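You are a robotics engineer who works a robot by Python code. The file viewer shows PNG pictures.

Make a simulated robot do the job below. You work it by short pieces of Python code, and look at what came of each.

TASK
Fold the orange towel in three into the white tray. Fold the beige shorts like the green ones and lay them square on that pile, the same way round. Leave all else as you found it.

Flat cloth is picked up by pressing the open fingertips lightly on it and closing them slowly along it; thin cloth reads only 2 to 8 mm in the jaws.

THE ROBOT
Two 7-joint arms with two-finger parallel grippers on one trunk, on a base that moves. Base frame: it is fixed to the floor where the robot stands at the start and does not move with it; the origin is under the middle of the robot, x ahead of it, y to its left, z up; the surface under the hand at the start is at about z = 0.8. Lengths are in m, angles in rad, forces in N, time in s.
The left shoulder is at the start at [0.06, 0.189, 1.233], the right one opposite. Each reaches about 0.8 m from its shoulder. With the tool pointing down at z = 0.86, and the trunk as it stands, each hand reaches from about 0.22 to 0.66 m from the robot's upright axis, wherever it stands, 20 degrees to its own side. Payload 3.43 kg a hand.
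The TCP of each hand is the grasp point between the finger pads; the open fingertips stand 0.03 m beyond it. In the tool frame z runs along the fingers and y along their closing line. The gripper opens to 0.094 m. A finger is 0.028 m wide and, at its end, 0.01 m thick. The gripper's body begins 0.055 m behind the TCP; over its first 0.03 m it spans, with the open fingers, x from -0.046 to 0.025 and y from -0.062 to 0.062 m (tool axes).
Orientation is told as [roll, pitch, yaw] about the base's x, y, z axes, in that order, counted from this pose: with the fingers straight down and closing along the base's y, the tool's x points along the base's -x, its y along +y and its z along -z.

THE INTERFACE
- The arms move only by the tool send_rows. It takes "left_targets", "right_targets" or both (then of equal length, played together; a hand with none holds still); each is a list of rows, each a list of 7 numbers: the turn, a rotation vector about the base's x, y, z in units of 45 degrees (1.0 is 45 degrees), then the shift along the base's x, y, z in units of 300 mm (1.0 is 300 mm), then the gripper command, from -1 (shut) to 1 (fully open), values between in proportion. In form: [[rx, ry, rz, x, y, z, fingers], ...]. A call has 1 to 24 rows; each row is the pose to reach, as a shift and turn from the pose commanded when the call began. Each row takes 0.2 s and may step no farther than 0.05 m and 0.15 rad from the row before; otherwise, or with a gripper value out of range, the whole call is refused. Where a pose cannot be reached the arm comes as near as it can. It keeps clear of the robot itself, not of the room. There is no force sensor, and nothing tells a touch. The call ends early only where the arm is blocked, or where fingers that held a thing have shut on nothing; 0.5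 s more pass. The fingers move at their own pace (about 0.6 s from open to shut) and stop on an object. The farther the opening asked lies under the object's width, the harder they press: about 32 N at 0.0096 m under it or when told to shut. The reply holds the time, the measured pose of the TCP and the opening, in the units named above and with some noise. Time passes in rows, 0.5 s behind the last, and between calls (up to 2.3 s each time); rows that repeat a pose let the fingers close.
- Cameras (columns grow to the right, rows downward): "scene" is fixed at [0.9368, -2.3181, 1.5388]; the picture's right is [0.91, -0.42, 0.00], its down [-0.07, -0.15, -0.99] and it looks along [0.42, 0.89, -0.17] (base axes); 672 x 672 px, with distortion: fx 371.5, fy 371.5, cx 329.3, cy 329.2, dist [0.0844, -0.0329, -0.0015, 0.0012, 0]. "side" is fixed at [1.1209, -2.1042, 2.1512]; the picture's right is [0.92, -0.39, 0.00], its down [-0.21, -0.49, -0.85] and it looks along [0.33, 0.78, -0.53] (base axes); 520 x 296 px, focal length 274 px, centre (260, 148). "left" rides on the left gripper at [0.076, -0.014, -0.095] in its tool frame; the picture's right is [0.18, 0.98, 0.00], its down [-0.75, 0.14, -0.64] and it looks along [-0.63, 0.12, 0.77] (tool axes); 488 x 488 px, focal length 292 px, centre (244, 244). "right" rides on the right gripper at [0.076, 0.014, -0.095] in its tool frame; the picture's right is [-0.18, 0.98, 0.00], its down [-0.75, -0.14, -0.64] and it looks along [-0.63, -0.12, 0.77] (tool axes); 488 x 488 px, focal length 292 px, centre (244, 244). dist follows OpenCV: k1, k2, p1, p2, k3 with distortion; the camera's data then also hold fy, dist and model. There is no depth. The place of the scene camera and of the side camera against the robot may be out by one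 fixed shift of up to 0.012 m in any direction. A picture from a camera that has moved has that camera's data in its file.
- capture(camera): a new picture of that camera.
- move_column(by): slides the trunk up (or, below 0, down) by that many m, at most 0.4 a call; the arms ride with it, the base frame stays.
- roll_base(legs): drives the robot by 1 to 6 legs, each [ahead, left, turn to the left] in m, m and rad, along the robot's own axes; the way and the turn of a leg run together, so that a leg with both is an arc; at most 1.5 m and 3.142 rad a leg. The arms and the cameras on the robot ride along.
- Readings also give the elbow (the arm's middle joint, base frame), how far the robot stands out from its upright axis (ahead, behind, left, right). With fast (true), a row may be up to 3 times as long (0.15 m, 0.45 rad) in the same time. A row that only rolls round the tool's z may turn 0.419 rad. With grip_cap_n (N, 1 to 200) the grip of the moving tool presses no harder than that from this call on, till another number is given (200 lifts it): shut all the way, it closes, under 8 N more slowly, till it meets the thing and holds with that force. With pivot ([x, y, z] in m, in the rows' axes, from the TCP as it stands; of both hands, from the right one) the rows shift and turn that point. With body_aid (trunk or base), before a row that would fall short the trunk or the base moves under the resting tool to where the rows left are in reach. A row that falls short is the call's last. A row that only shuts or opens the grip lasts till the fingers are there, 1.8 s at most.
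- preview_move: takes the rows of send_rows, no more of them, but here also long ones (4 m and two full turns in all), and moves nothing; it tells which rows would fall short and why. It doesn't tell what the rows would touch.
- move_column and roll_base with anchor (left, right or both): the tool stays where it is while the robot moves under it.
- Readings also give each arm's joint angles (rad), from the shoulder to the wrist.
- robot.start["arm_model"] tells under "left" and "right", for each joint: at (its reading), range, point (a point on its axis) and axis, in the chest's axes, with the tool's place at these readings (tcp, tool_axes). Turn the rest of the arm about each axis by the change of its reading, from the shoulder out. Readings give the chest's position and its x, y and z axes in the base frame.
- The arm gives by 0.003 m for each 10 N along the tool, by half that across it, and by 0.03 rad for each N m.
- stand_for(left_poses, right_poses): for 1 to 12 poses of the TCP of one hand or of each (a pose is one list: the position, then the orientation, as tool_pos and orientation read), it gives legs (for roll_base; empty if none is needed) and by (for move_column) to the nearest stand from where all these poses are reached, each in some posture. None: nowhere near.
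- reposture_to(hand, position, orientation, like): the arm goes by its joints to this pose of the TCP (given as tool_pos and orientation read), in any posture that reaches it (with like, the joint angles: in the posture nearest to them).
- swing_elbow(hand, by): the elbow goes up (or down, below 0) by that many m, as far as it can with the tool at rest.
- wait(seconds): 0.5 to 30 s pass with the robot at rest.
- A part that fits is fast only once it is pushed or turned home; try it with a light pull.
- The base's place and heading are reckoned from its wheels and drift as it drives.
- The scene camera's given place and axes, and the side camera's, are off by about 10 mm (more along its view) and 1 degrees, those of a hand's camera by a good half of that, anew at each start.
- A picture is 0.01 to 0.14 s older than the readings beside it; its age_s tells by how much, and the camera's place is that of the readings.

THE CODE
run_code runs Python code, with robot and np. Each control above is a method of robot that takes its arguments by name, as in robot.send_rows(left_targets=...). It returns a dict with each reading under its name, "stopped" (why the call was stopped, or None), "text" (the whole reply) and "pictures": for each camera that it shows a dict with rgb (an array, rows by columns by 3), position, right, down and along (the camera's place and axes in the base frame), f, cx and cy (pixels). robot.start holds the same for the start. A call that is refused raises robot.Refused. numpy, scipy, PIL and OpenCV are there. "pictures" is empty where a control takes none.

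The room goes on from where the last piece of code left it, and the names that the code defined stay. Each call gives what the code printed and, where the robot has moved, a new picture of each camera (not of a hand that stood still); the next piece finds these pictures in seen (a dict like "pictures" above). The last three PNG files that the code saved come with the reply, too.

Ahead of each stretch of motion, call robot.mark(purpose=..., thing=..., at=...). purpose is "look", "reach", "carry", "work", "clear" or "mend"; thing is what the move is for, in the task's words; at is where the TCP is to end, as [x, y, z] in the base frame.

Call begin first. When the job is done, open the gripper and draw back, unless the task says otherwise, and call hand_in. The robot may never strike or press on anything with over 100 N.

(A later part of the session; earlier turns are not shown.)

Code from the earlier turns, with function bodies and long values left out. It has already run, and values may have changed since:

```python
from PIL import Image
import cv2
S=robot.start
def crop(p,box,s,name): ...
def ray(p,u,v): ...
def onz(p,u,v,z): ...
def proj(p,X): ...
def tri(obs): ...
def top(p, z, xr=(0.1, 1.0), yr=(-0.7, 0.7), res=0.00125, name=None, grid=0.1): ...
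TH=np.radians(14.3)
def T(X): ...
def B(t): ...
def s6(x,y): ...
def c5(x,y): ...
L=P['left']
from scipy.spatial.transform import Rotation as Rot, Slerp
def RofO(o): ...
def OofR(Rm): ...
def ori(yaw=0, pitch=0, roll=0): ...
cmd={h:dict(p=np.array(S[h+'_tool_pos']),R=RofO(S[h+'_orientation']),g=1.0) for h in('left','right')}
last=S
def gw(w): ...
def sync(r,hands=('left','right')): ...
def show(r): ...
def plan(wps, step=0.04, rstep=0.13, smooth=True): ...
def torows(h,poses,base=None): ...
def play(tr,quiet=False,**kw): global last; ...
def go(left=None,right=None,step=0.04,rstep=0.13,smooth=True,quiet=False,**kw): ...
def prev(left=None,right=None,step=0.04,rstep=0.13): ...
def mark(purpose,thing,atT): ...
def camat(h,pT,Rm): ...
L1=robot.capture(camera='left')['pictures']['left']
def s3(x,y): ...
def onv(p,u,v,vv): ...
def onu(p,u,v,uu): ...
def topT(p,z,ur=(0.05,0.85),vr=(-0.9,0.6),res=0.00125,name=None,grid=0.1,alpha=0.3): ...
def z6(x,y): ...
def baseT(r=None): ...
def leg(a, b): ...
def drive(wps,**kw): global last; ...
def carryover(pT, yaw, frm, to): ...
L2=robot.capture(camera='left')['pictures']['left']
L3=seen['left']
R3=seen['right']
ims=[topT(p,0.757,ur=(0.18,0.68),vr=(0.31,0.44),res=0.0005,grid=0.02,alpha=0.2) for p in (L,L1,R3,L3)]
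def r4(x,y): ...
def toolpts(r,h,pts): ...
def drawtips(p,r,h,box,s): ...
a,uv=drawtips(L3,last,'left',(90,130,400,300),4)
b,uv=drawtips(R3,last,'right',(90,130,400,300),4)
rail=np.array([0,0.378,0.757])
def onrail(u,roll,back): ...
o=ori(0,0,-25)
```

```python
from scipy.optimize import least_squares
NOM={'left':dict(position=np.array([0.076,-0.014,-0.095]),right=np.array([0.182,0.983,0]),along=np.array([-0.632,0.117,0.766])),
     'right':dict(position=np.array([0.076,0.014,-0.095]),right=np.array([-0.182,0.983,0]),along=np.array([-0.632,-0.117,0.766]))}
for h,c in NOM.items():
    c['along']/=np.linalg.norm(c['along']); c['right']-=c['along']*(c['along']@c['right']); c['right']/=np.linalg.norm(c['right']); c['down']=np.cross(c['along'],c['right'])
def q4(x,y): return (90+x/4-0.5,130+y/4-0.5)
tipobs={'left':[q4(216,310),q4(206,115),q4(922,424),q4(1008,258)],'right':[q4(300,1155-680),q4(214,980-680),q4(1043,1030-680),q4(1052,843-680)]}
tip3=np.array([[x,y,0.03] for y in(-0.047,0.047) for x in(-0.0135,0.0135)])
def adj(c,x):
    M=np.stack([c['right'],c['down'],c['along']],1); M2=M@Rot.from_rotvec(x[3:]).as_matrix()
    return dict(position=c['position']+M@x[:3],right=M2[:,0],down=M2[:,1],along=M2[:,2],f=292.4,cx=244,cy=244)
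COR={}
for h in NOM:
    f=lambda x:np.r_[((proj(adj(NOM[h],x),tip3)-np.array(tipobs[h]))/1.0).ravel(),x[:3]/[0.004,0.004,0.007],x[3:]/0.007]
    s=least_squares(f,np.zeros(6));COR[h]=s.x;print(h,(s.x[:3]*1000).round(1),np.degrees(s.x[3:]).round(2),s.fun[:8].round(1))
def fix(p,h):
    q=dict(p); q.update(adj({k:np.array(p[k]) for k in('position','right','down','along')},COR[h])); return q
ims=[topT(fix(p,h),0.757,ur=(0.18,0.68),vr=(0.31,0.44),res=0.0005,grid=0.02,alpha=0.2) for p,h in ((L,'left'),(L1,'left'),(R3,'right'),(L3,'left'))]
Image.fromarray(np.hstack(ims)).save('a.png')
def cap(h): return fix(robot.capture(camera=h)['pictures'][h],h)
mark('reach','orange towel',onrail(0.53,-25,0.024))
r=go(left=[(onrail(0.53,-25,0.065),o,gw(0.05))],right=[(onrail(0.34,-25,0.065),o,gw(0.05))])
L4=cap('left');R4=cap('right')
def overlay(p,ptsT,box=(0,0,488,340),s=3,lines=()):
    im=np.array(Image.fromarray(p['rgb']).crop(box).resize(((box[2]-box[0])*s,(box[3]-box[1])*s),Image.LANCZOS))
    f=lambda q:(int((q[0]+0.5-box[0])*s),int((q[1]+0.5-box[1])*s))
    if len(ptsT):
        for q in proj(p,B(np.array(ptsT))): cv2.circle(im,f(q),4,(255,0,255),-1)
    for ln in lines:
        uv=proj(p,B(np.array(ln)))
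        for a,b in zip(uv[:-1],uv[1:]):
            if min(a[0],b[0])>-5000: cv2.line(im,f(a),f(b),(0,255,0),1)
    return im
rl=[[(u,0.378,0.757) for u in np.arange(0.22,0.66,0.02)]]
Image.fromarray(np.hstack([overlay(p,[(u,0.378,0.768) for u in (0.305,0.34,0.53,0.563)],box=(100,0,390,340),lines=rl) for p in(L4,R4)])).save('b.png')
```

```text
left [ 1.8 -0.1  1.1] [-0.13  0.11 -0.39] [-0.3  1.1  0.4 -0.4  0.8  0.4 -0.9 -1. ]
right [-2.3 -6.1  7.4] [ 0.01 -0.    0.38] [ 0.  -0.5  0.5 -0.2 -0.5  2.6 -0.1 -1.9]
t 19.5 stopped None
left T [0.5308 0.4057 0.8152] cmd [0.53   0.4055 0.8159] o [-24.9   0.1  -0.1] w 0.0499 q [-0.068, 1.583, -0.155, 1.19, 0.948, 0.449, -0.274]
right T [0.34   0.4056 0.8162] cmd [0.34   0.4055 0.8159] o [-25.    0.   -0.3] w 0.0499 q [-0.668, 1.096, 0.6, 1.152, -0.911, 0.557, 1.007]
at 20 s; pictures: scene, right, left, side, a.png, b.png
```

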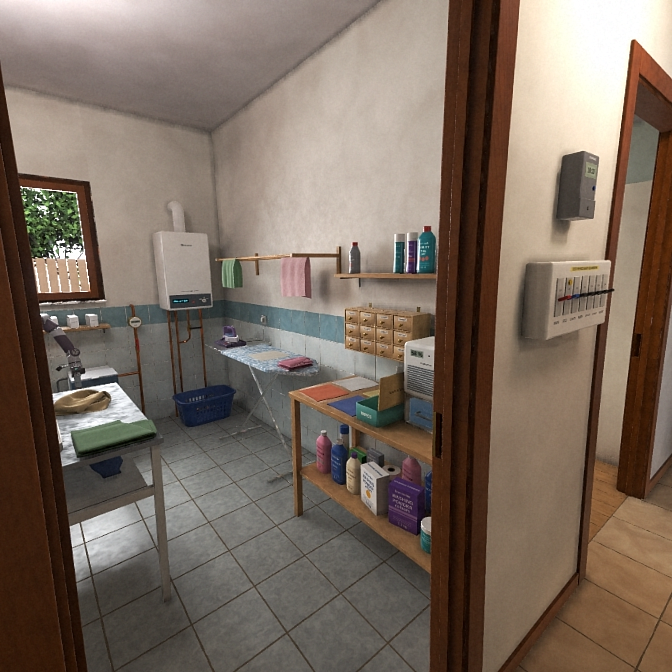

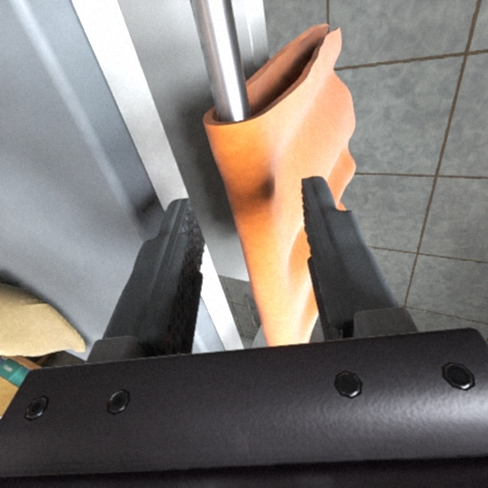

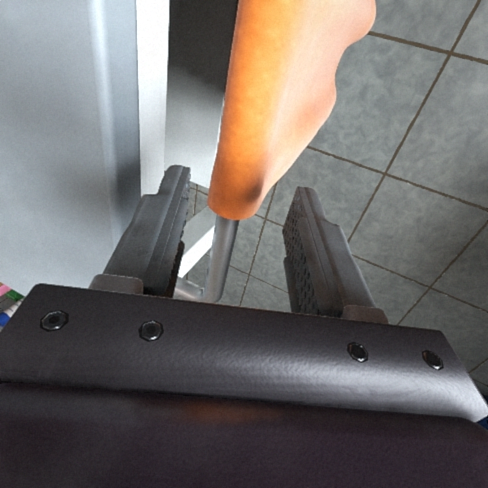

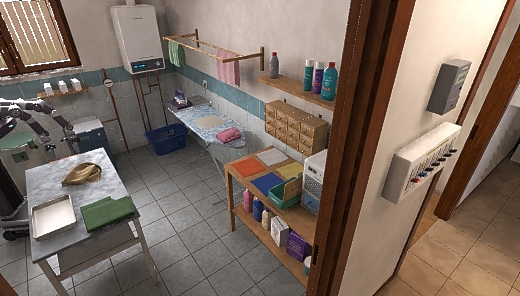

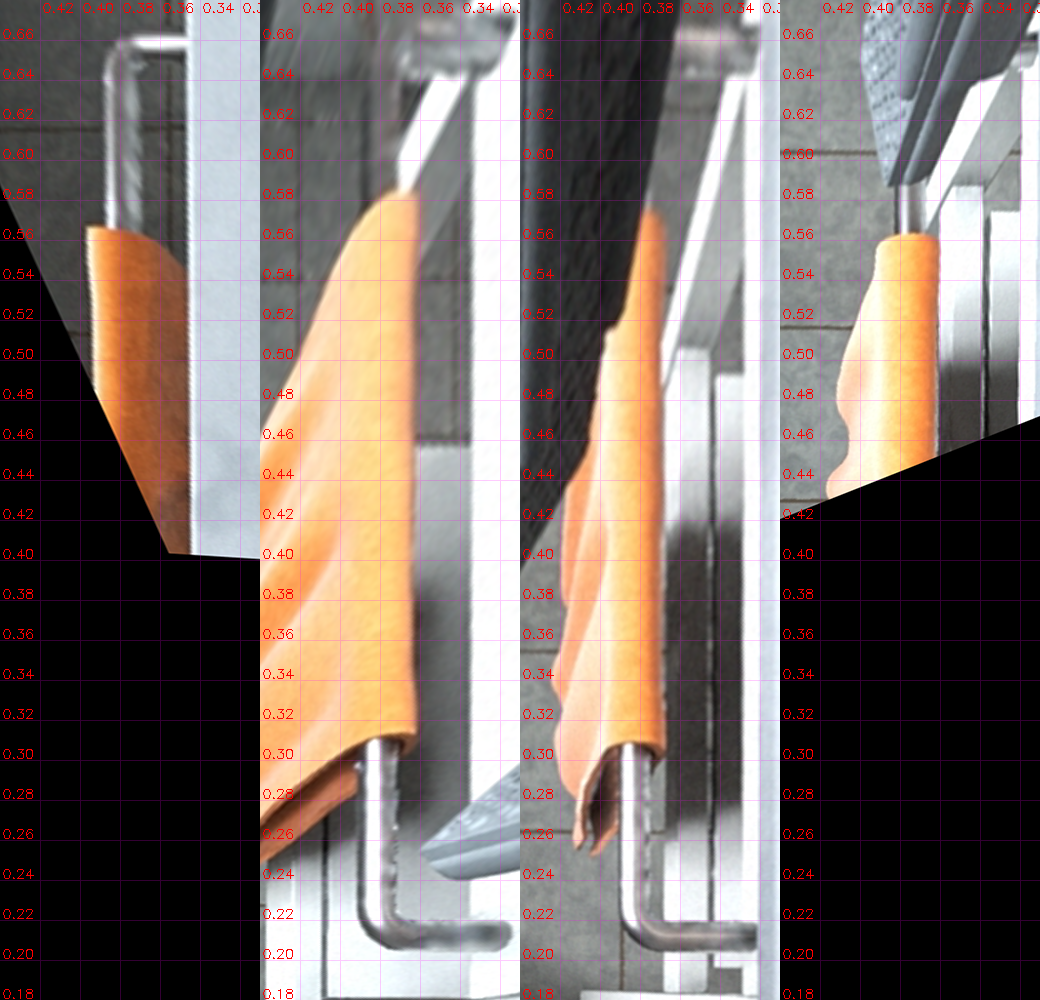

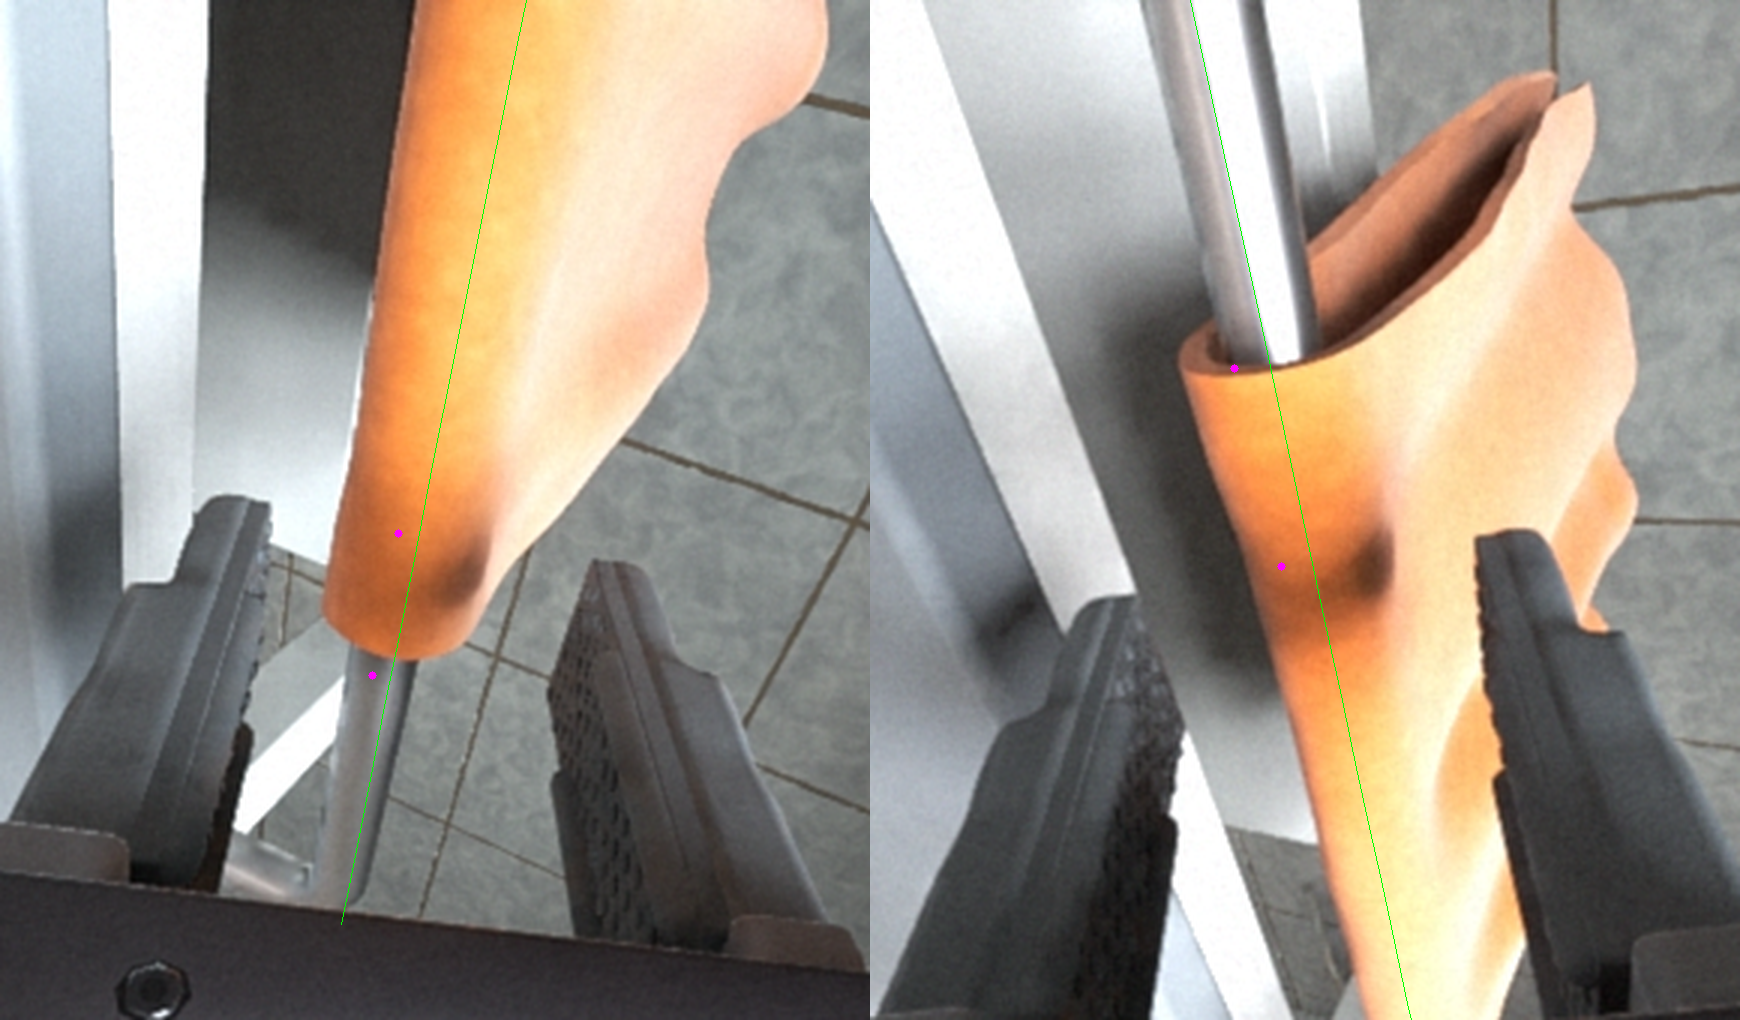

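```python
R3c=fix(R3,'right');L1c=fix(L1,'left')
for n,obs in [('outer',[(L1c,*z6(355,100)),(R3c,*r4(737,348)),(R4,339.5,27.5)]),('inner',[(L1c,*z6(318,98)),(R3c,*r4(706,350)),(R4,328,24)])]:
    X,e=tri(obs);print(n,T(X).round(4),e)
offL=np.array([0,-0.002,0.001]);offR=np.array([0,0.001,0])
r=go(left=[(onrail(0.527,-25,0.023)+offL,o,gw(0.045))],right=[(onrail(0.338,-25,0.023)+offR,o,gw(0.045))],step=0.022)
def grip(left=None,right=None,n=1,**kw):
    tr={h:[(cmd[h]['p'],cmd[h]['R'],g)]*n for h,g in(('left',left),('right',right)) if g is not None}
    return play(tr,**kw)
r=grip(-1,-1,grip_cap_n=10)
L5=cap('left');R5=cap('right')
Image.fromarray(np.hstack([overlay(p,[],box=(100,0,390,340)) for p in(L5,R5)])).save('a.png')
```

```text
outer [0.2998 0.3908 0.5536] [array([0.6, 0.7]), array([-0.9, -0. ]), array([ 1.2, -0.6])]
inner [0.2955 0.3792 0.5456] [array([0.1, 0.2]), array([-0.4,  1. ]), array([ 1.6, -1.8])]
t 21.2 stopped None
left T [0.527  0.3856 0.7788] cmd [0.527  0.3857 0.7788] o [-24.9   0.2  -0.1] w 0.0441 q [-0.105, 1.747, -0.178, 0.981, 0.848, 0.478, -0.126]
right T [0.3373 0.3887 0.7785] cmd [0.338  0.3887 0.7778] o [-25.    0.   -0.1] w 0.0449 q [-0.628, 1.216, 0.6, 1.051, -0.965, 0.538, 1.023]
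t 23.5 stopped None
left T [0.5268 0.386  0.7788] cmd [0.527  0.3857 0.7788] o [-25.    0.   -0.1] w 0.022 q [-0.105, 1.742, -0.175, 0.99, 0.862, 0.471, -0.143]
right T [0.3377 0.3882 0.7786] cmd [0.338  0.3887 0.7778] o [-25.3   0.1  -0.2] w 0.022 q [-0.63, 1.22, 0.597, 1.047, -0.96, 0.545, 1.018]
at 23 s; pictures: scene, right, left, side, a.png
```

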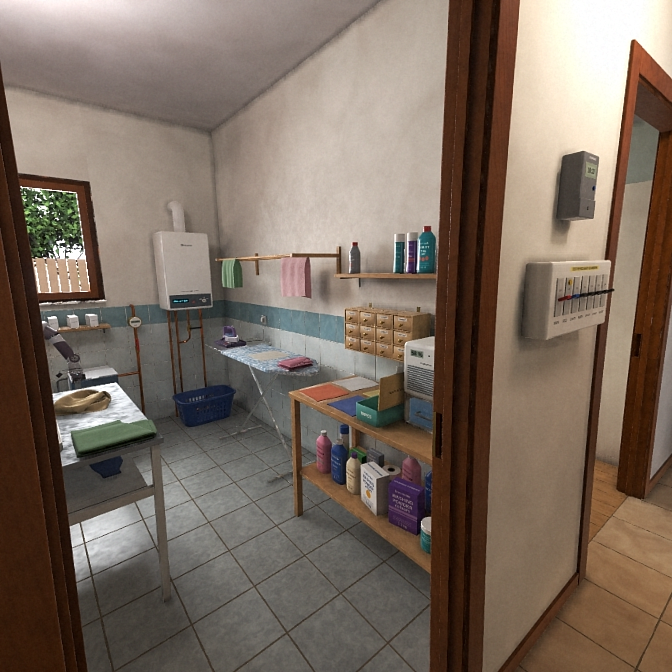

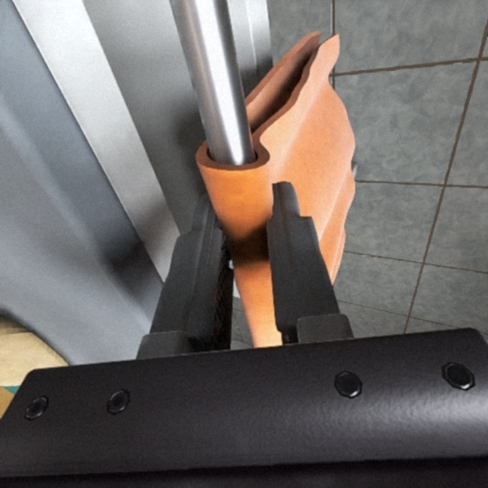

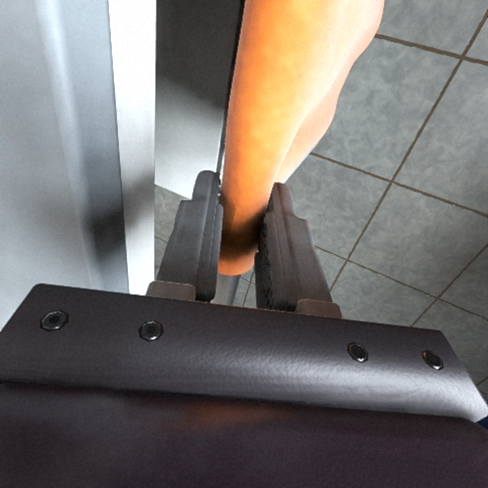

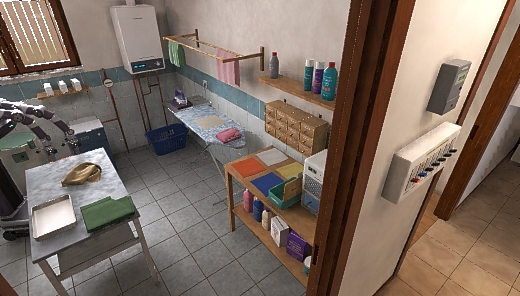

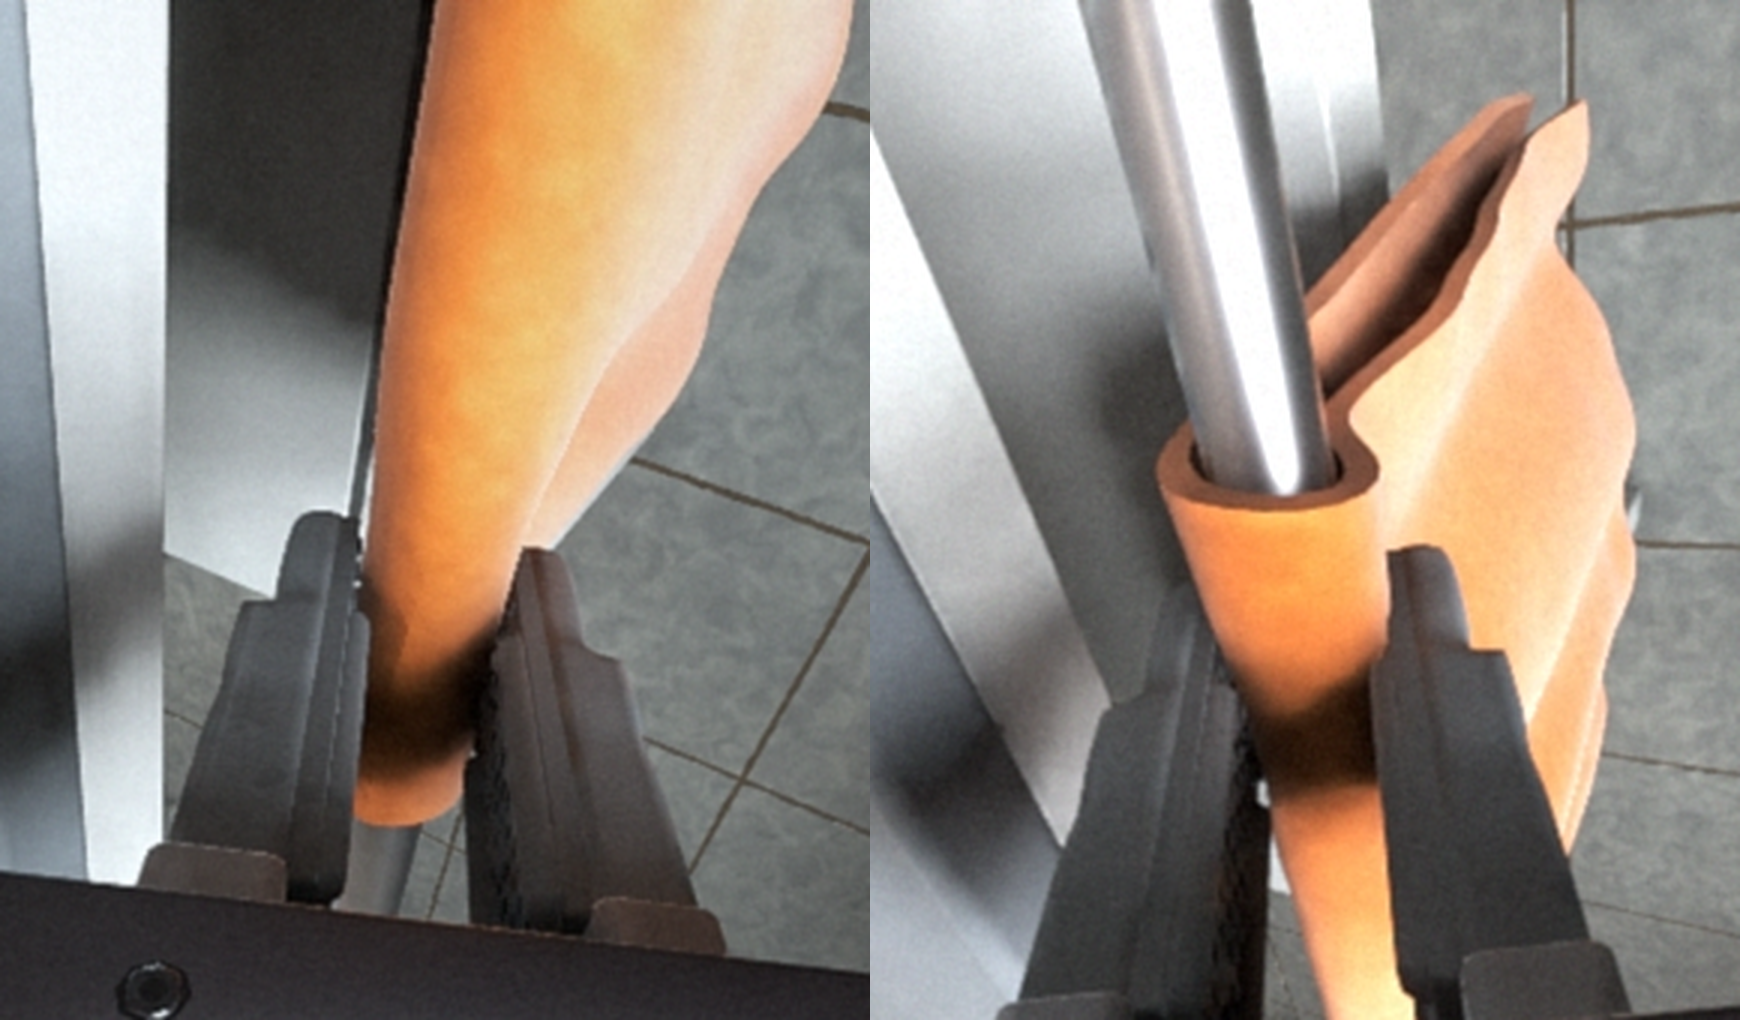

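```python
mark('work','orange towel',onrail(0.527,-25,0.052))
try:
    r=go(left=[(onrail(0.527,-25,0.052)+offL,o)],right=[(onrail(0.338,-25,0.052)+offR,o)],step=0.005)
except RuntimeError: pass
L6=cap('left');R6=cap('right')
Image.fromarray(np.hstack([overlay(p,[],box=(100,0,390,340)) for p in(L6,R6)])).save('a.png')
```

```text
t 25.6 stopped None
left T [0.5268 0.3974 0.8052] cmd [0.527  0.398  0.8051] o [-25.1   0.    0.1] w 0.0116 q [-0.086, 1.613, -0.141, 1.14, 0.948, 0.445, -0.253]
right T [0.3369 0.4012 0.8045] cmd [0.338  0.401  0.8041] o [-25.2   0.   -0. ] w 0.0133 q [-0.661, 1.122, 0.616, 1.121, -0.935, 0.552, 1.021]
at 26 s; pictures: scene, right, left, side, a.png
```

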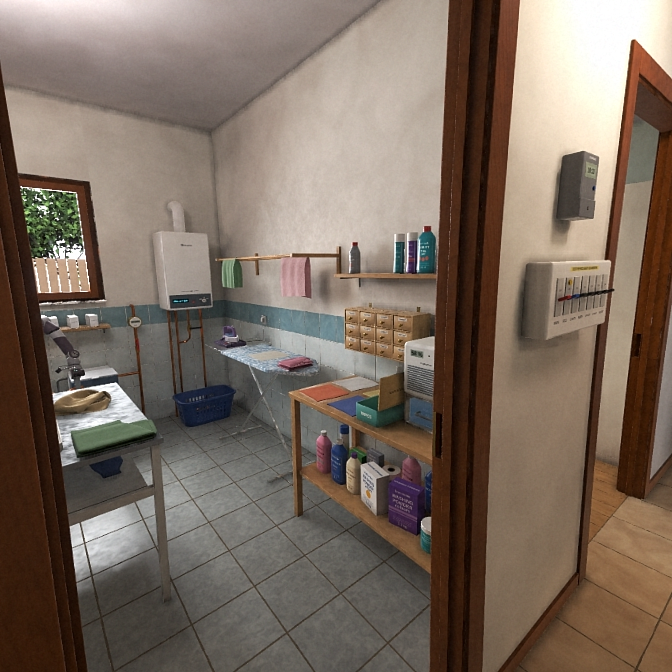

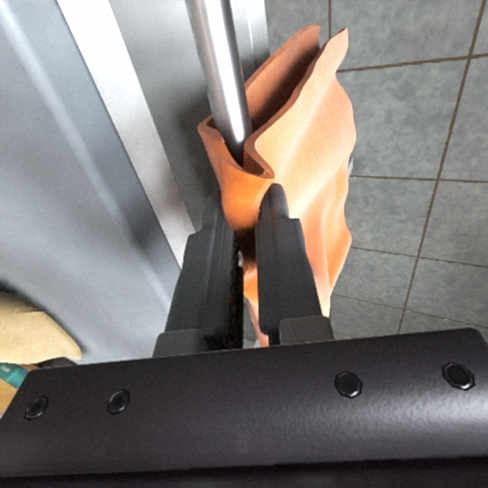

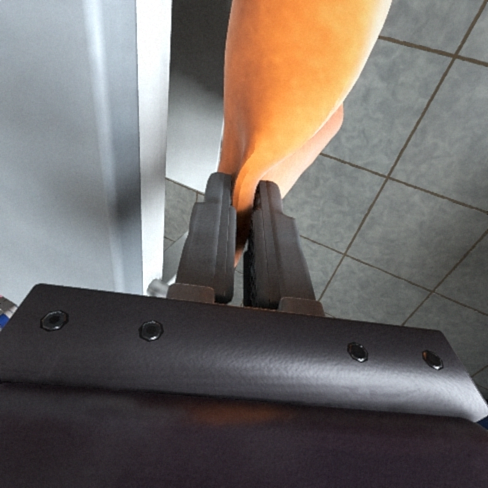

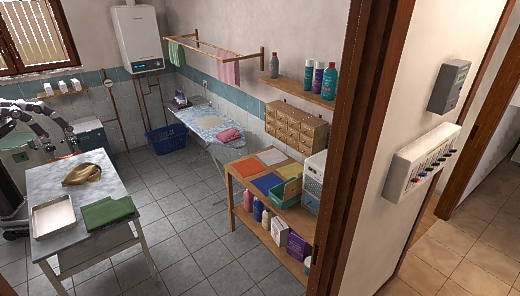

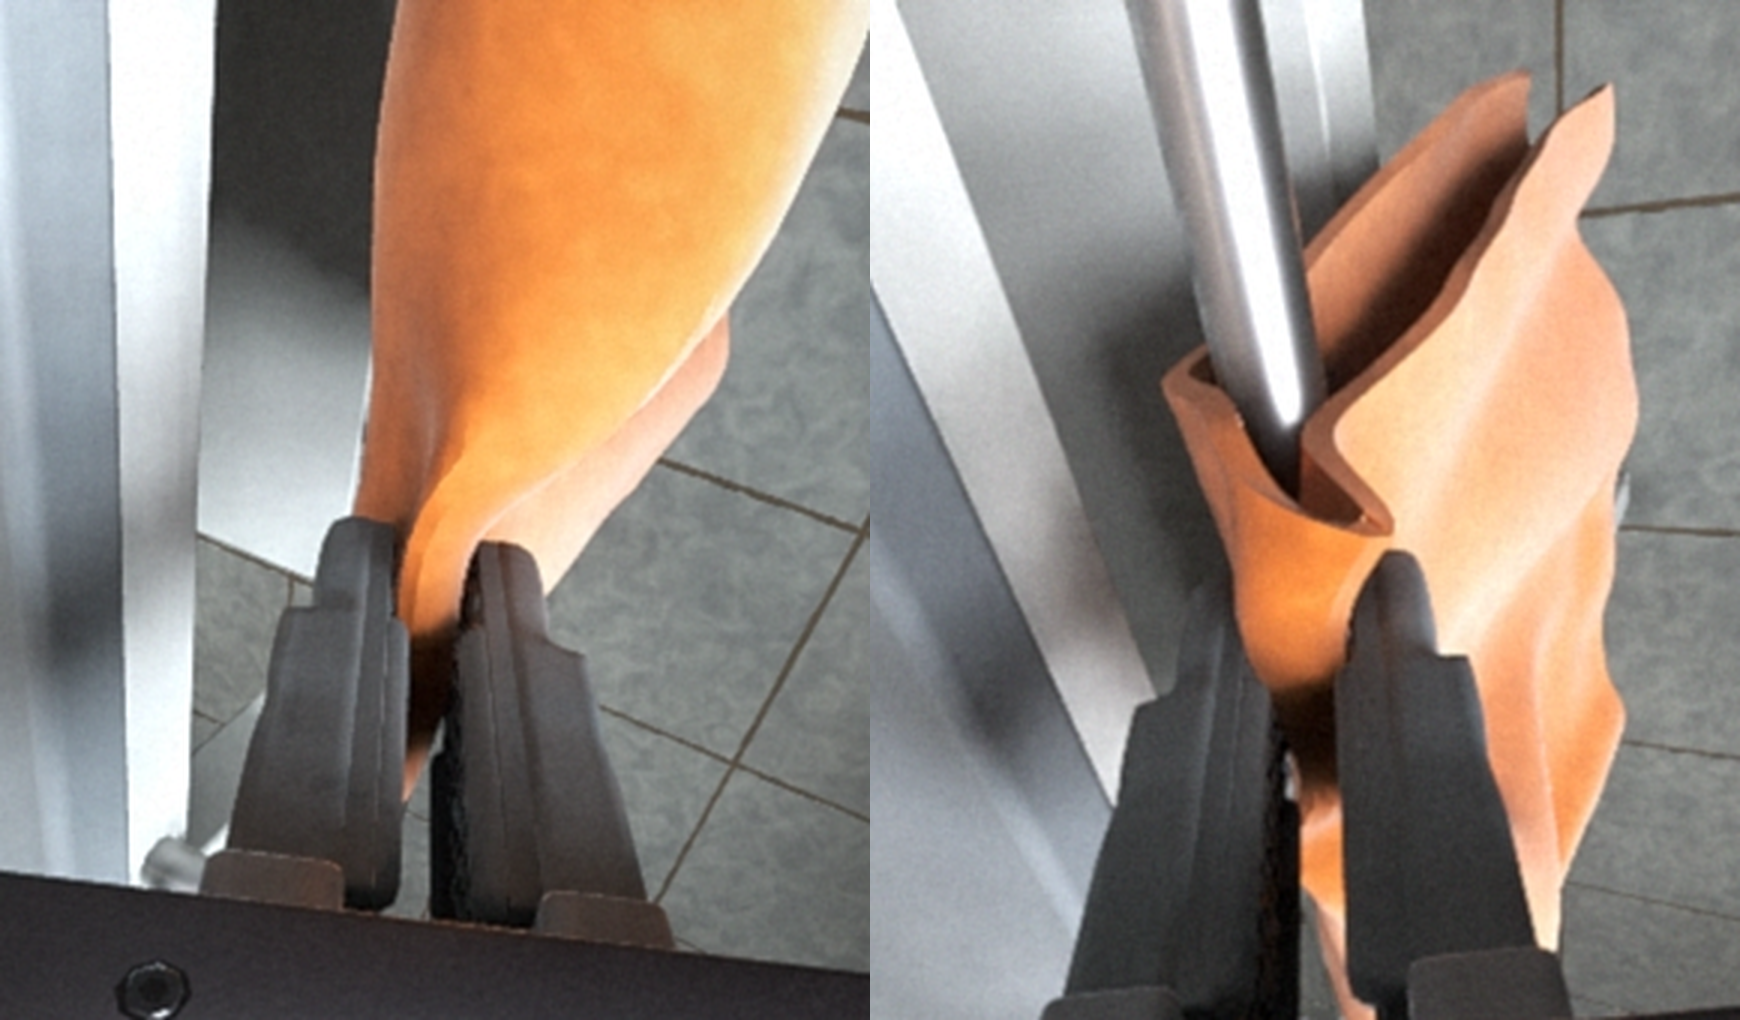

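```python
def tipat(u,v,z,Rm): return np.array([u,v,z])-0.03*T(Rm[:,2])
o2=ori(0,0,-38);o3=ori(0,0,-50)
wl=[(tipat(0.527,0.417,0.765,o2),o2),(tipat(0.527,0.426,0.735,o3),o3),(tipat(0.527,0.418,0.711,o3),o3)]
wr=[(tipat(0.338,0.420,0.765,o2),o2),(tipat(0.338,0.429,0.735,o3),o3),(tipat(0.338,0.421,0.711,o3),o3)]
r=robot.preview_move(left_targets=torows('left',plan({'left':wl},0.012)['left']),right_targets=torows('right',plan({'left':wl,'right':wr},0.012)['right'])) if False else prev(wl,wr,step=0.012)
if 'every row' in r['text']:
    mark('work','orange towel',wl[-1][0])
    r=go(wl,wr,step=0.012)
    L7=cap('left');R7=cap('right')
    Image.fromarray(np.hstack([overlay(p,[],box=(60,0,430,340),s=2) for p in(L7,R7)])).save('a.png')
```

```text
9 right hand would fall short: row 6, 7, 8, 9 (row 6: joint 6 at its end (1 is at the shoulder); short by 0.005 m and 0.017 rad; the last pose is in reach with the trunk moved by -0.05 m; with body_aid the robot looks for a place from which the rows are in reach)
at 26 s; pictures: scene, side
```

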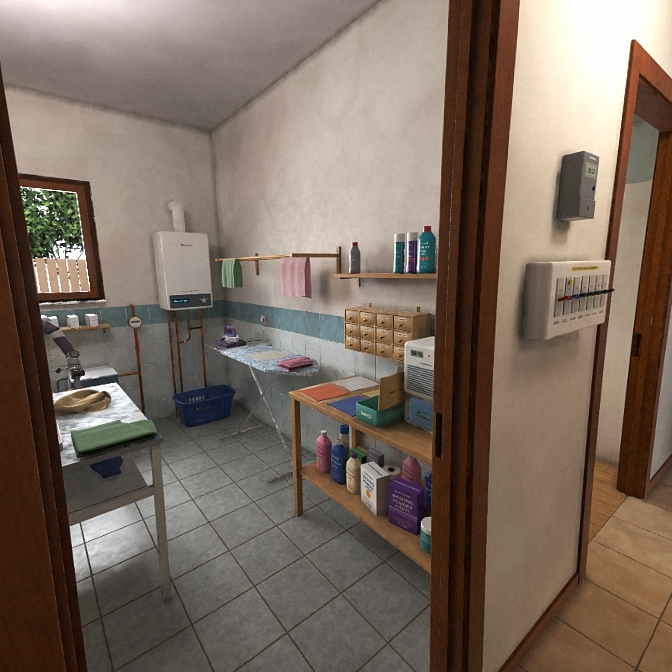

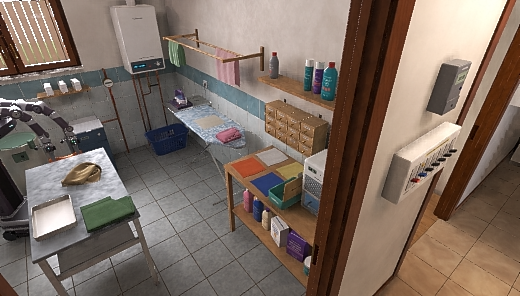

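```python
AM=S['arm_model']
def fk(h,q):
    m=AM[h];Rm=np.eye(3);t=np.zeros(3);pts=[]
    for i in range(7):
        a=np.array(m['axis'][i]);a=a/np.linalg.norm(a);p=np.array(m['point'][i])
        pts.append(Rm@p+t)
        Ri=Rot.from_rotvec(a*(q[i]-m['at'][i])).as_matrix()
        t=Rm@(p-Ri@p)+t;Rm=Rm@Ri
    return Rm@np.array(m['tcp'])+t,Rm@np.array(m['tool_axes']).T,np.array(pts)
def ik(h,pT,Rm,stand=None,zc=None,q0=None):
    stand=baseT() if stand is None else stand; zc=last['chest position'][2] if zc is None else zc
    Rc=Rot.from_euler('z',np.radians(stand[2])+TH).as_matrix(); pc=B([stand[0],stand[1],zc])
    p=Rc.T@(B(pT)-pc);Rg=Rc.T@Rm
    rg=np.array(AM[h]['range']);q0=np.clip(np.array(last[h+'_joint angles'] if q0 is None else q0),rg[:,0]+0.06,rg[:,1]-0.06)
    def f(q):
        a,b,_=fk(h,q);return np.r_[(a-p)*100,Rot.from_matrix(b@Rg.T).as_rotvec()*30,(q-q0)*0.01]
    s=least_squares(f,q0,bounds=(rg[:,0]+0.05,rg[:,1]-0.05))
    return s.x,np.linalg.norm(s.fun[:3])/100,np.linalg.norm(s.fun[3:6])/30
def chk(h,wps,stand=None,zc=None,q0=None):
    for w in wps:
        q0,e,er=ik(h,w[0],w[1],stand,zc,q0);print(h,np.round(w[0],3),q0.round(2),'OK' if e<0.001 and er<0.005 else 'SHORT %.3f %.3f'%(e,er))
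o2=ori(0,0,-32);o3=ori(0,0,-38)
wl=[(tipat(0.527,0.417,0.765,o2),o2),(tipat(0.527,0.430,0.742,o3),o3),(tipat(0.527,0.428,0.719,o3),o3)]
wr=[(tipat(0.338,0.420,0.765,o2),o2),(tipat(0.338,0.433,0.742,o3),o3),(tipat(0.338,0.431,0.719,o3),o3)]
chk('left',wl);chk('right',wr)
```

```text
left [0.527 0.433 0.79 ] [ 0.02  1.6  -0.04  1.15  1.31  0.5  -0.71] OK
left [0.527 0.448 0.766] [ 0.08  1.69 -0.01  1.07  1.46  0.6  -0.91] OK
left [0.527 0.446 0.743] [ 0.08  1.79 -0.04  0.96  1.41  0.6  -0.85] OK
right [0.338 0.436 0.79 ] [-0.79  1.27  0.54  0.99 -0.89  0.71  1.07] OK
right [0.338 0.451 0.766] [-0.86  1.46  0.45  0.85 -0.87  0.86  1.09] OK
right [0.338 0.449 0.743] [-0.86  1.57  0.41  0.77 -0.86  0.87  1.07] OK
at 26 s; pictures: none, as the robot has not moved
```

```python
mark('work','orange towel',wl[-1][0])
r=go(wl,wr,step=0.012)
L7=cap('left');R7=cap('right')
Image.fromarray(np.hstack([overlay(p,[],box=(60,0,430,340),s=2) for p in(L7,R7)])).save('a.png')
```

```text
t 28.0 stopped None
left T [0.5261 0.4467 0.7427] cmd [0.527  0.4465 0.7426] o [-37.9   0.2  -0.2] w 0.0064 q [0.08, 1.77, -0.031, 1.002, 1.442, 0.6, -0.888]
right T [0.3362 0.4502 0.7436] cmd [0.338  0.4495 0.7426] o [-38.    0.1  -0.1] w 0.013 q [-0.866, 1.538, 0.44, 0.784, -0.866, 0.86, 1.094]
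at 29 s; pictures: scene, right, left, side, a.png
```

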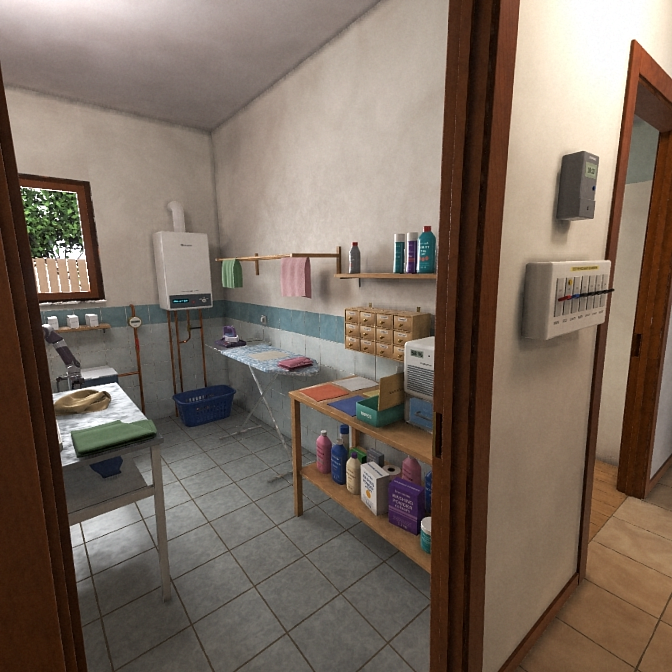

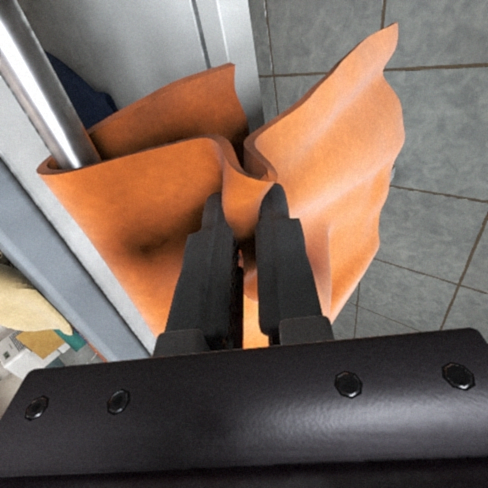

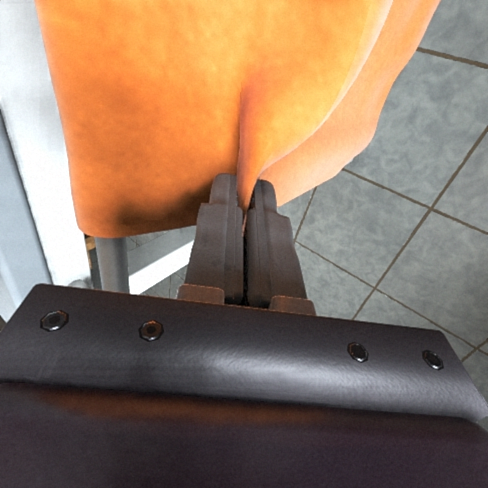

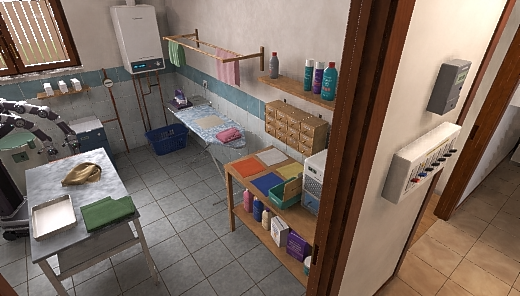

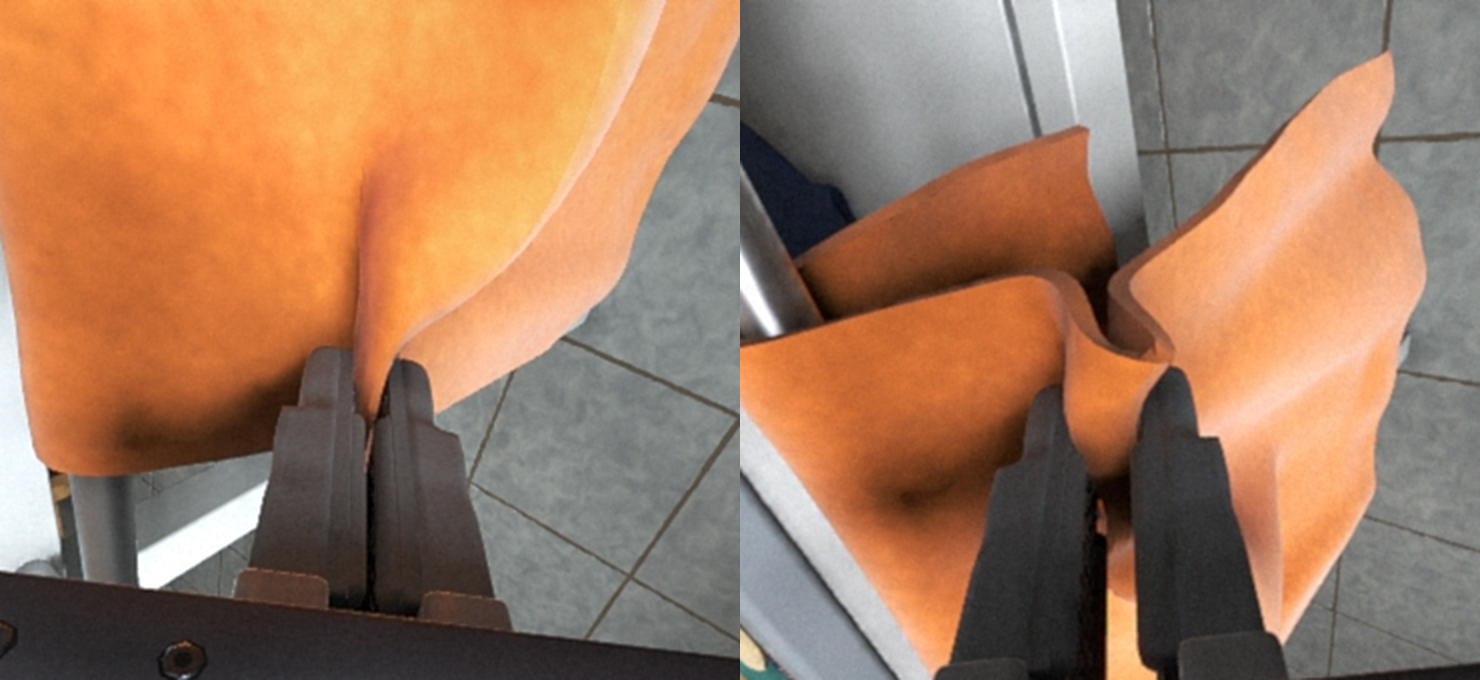

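```python
print(T(R7['position']).round(3))
for vv in (0.36,0.368,0.376): print('inner',T(onv(R7,233,63,vv)).round(3))
for vv in (0.42,0.43,0.44): print('outer',T(onv(R7,396,24,vv)).round(3))
for uu in (0.295,0.30,0.305): print(uu,T(onu(R7,233,63,uu)).round(3),T(onu(R7,396,24,uu)).round(3))
for px in [(40,170),(100,160),(215,136),(240,170),(275,182),(246,140),(300,100)]: print(px,T(onu(R7,*px,0.305)).round(3))
print(T(onz(L7,100,237,0.768)).round(3))
```

```text
[0.261 0.513 0.803]
inner [0.292 0.36  0.627]
inner [0.29  0.368 0.637]
inner [0.288 0.376 0.646]
outer [0.301 0.42  0.477]
outer [0.297 0.43  0.512]
outer [0.293 0.44  0.547]
0.295 [0.295 0.344 0.609] [0.295 0.435 0.528]
0.3 [0.3   0.319 0.58 ] [0.3   0.423 0.488]
0.305 [0.305 0.295 0.552] [0.305 0.412 0.448]
(40, 170) [0.305 0.341 0.764]
(100, 160) [0.305 0.37  0.746]
(215, 136) [0.305 0.413 0.71 ]
(240, 170) [0.305 0.447 0.734]
(275, 182) [0.305 0.464 0.737]
(246, 140) [0.305 0.432 0.711]
(300, 100) [0.305 0.43  0.661]
[0.551 0.383 0.768]
at 29 s; pictures: none, as the robot has not moved
```

```python
mark('reach','orange towel',onrail(0.338,-25,0.023))
r=grip(right=gw(0.045),quiet=True)
wr=[(tipat(0.338,0.437,0.755,o2),o2),(tipat(0.338,0.412,0.782,o),o),(onrail(0.338,-25,0.056)+offR,o)]
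r=go(right=wr,step=0.022)
R8=cap('right');L8=cap('left')
Image.fromarray(np.hstack([overlay(p,[(u,0.378,0.768) for u in (0.305,0.34,0.53,0.563)],box=(60,0,430,340),s=2,lines=rl) for p in(L8,R8)])).save('a.png')
```

```text
t 32.6 stopped None
left T [0.526  0.4468 0.743 ] cmd [0.527  0.4465 0.7426] o [-37.9   0.1  -0.2] w 0.0064 q [0.08, 1.766, -0.03, 1.005, 1.447, 0.599, -0.894]
right T [0.3362 0.4032 0.8088] cmd [0.338  0.4027 0.8078] o [-25.    0.    0.1] w 0.0452 q [-0.663, 1.098, 0.639, 1.119, -0.925, 0.55, 1.012]
at 34 s; pictures: scene, right, side, a.png
```

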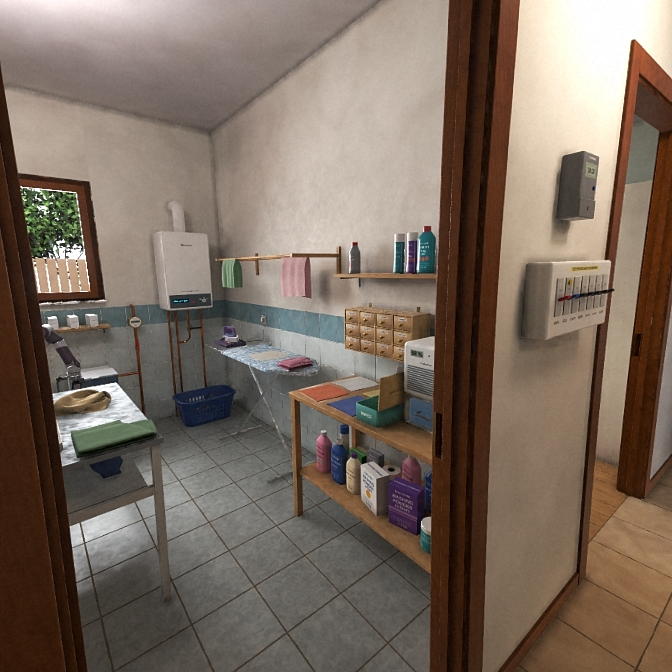

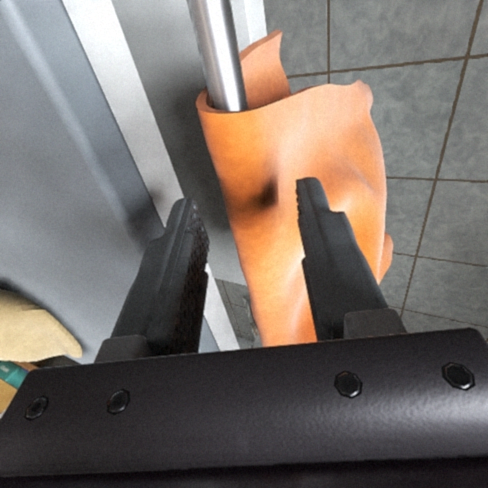

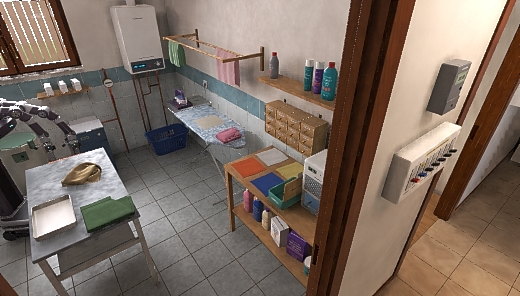

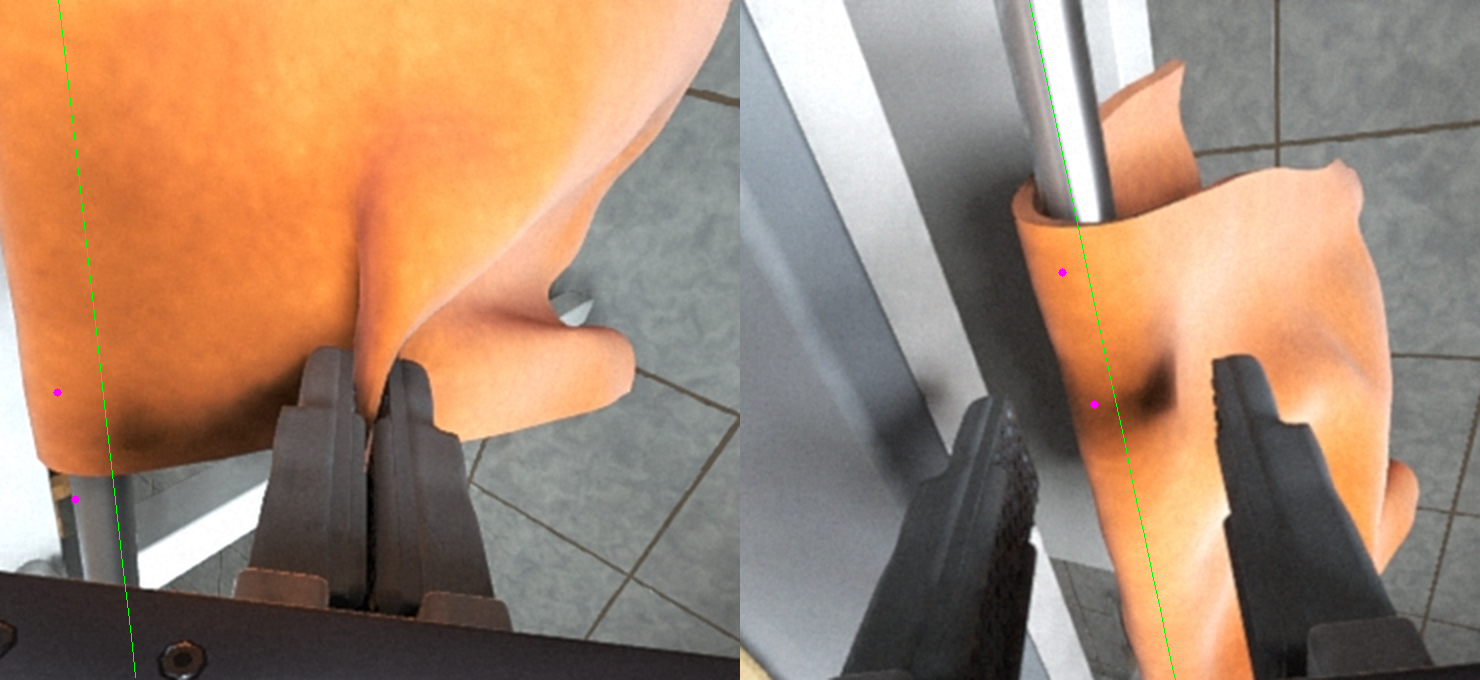

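```python
X,e=tri([(R7,233,63),(R8,281.5,30.5)]);print(T(X).round(3),e)
for vv in (0.36,0.368,0.376): print('inner',T(onv(R8,281.5,30.5,vv)).round(3))
print(T(onz(R8,222,111,0.768)).round(3))
r=go(right=[(onrail(0.329,-25,0.022)+offR,o)],step=0.02,quiet=True)
r=grip(right=-1,grip_cap_n=10)
mark('reach','orange towel',onrail(0.522,-25,0.023))
r=grip(left=gw(0.045),quiet=True)
wl=[(tipat(0.526,0.434,0.755,o2),o2),(tipat(0.524,0.409,0.783,o),o),(onrail(0.523,-25,0.056)+offL,o)]
r=go(left=wl,step=0.022)
R9=cap('right');L9=cap('left')
Image.fromarray(np.hstack([overlay(p,[(u,0.378,0.768) for u in (0.295,0.329,0.523,0.555)],box=(60,0,430,340),s=2,lines=rl) for p in(L9,R9)])).save('a.png')
```

```text
[0.287 0.362 0.631] [array([-2., -7.]), array([1.5, 6.6])]
inner [0.283 0.36  0.626]
inner [0.281 0.368 0.648]
inner [0.279 0.376 0.671]
[0.294 0.382 0.768]
t 38.9 stopped None
left T [0.5259 0.4462 0.743 ] cmd [0.527  0.4465 0.7426] o [-37.9   0.1  -0.2] w 0.0064 q [0.08, 1.768, -0.03, 1.005, 1.447, 0.599, -0.894]
right T [0.3276 0.3886 0.7785] cmd [0.329  0.3883 0.7769] o [-25.3   0.    0. ] w 0.022 q [-0.634, 1.18, 0.665, 1.044, -0.995, 0.531, 1.059]
t 41.5 stopped None
left T [0.5223 0.3996 0.8092] cmd [0.523  0.3997 0.8088] o [-25.1   0.    0.3] w 0.0452 q [-0.087, 1.569, -0.106, 1.175, 1.0, 0.428, -0.304]
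right T [0.3276 0.3886 0.7785] cmd [0.329  0.3883 0.7769] o [-25.3   0.    0. ] w 0.022 q [-0.634, 1.18, 0.665, 1.042, -0.995, 0.532, 1.059]
at 43 s; pictures: scene, right, left, side, a.png
```

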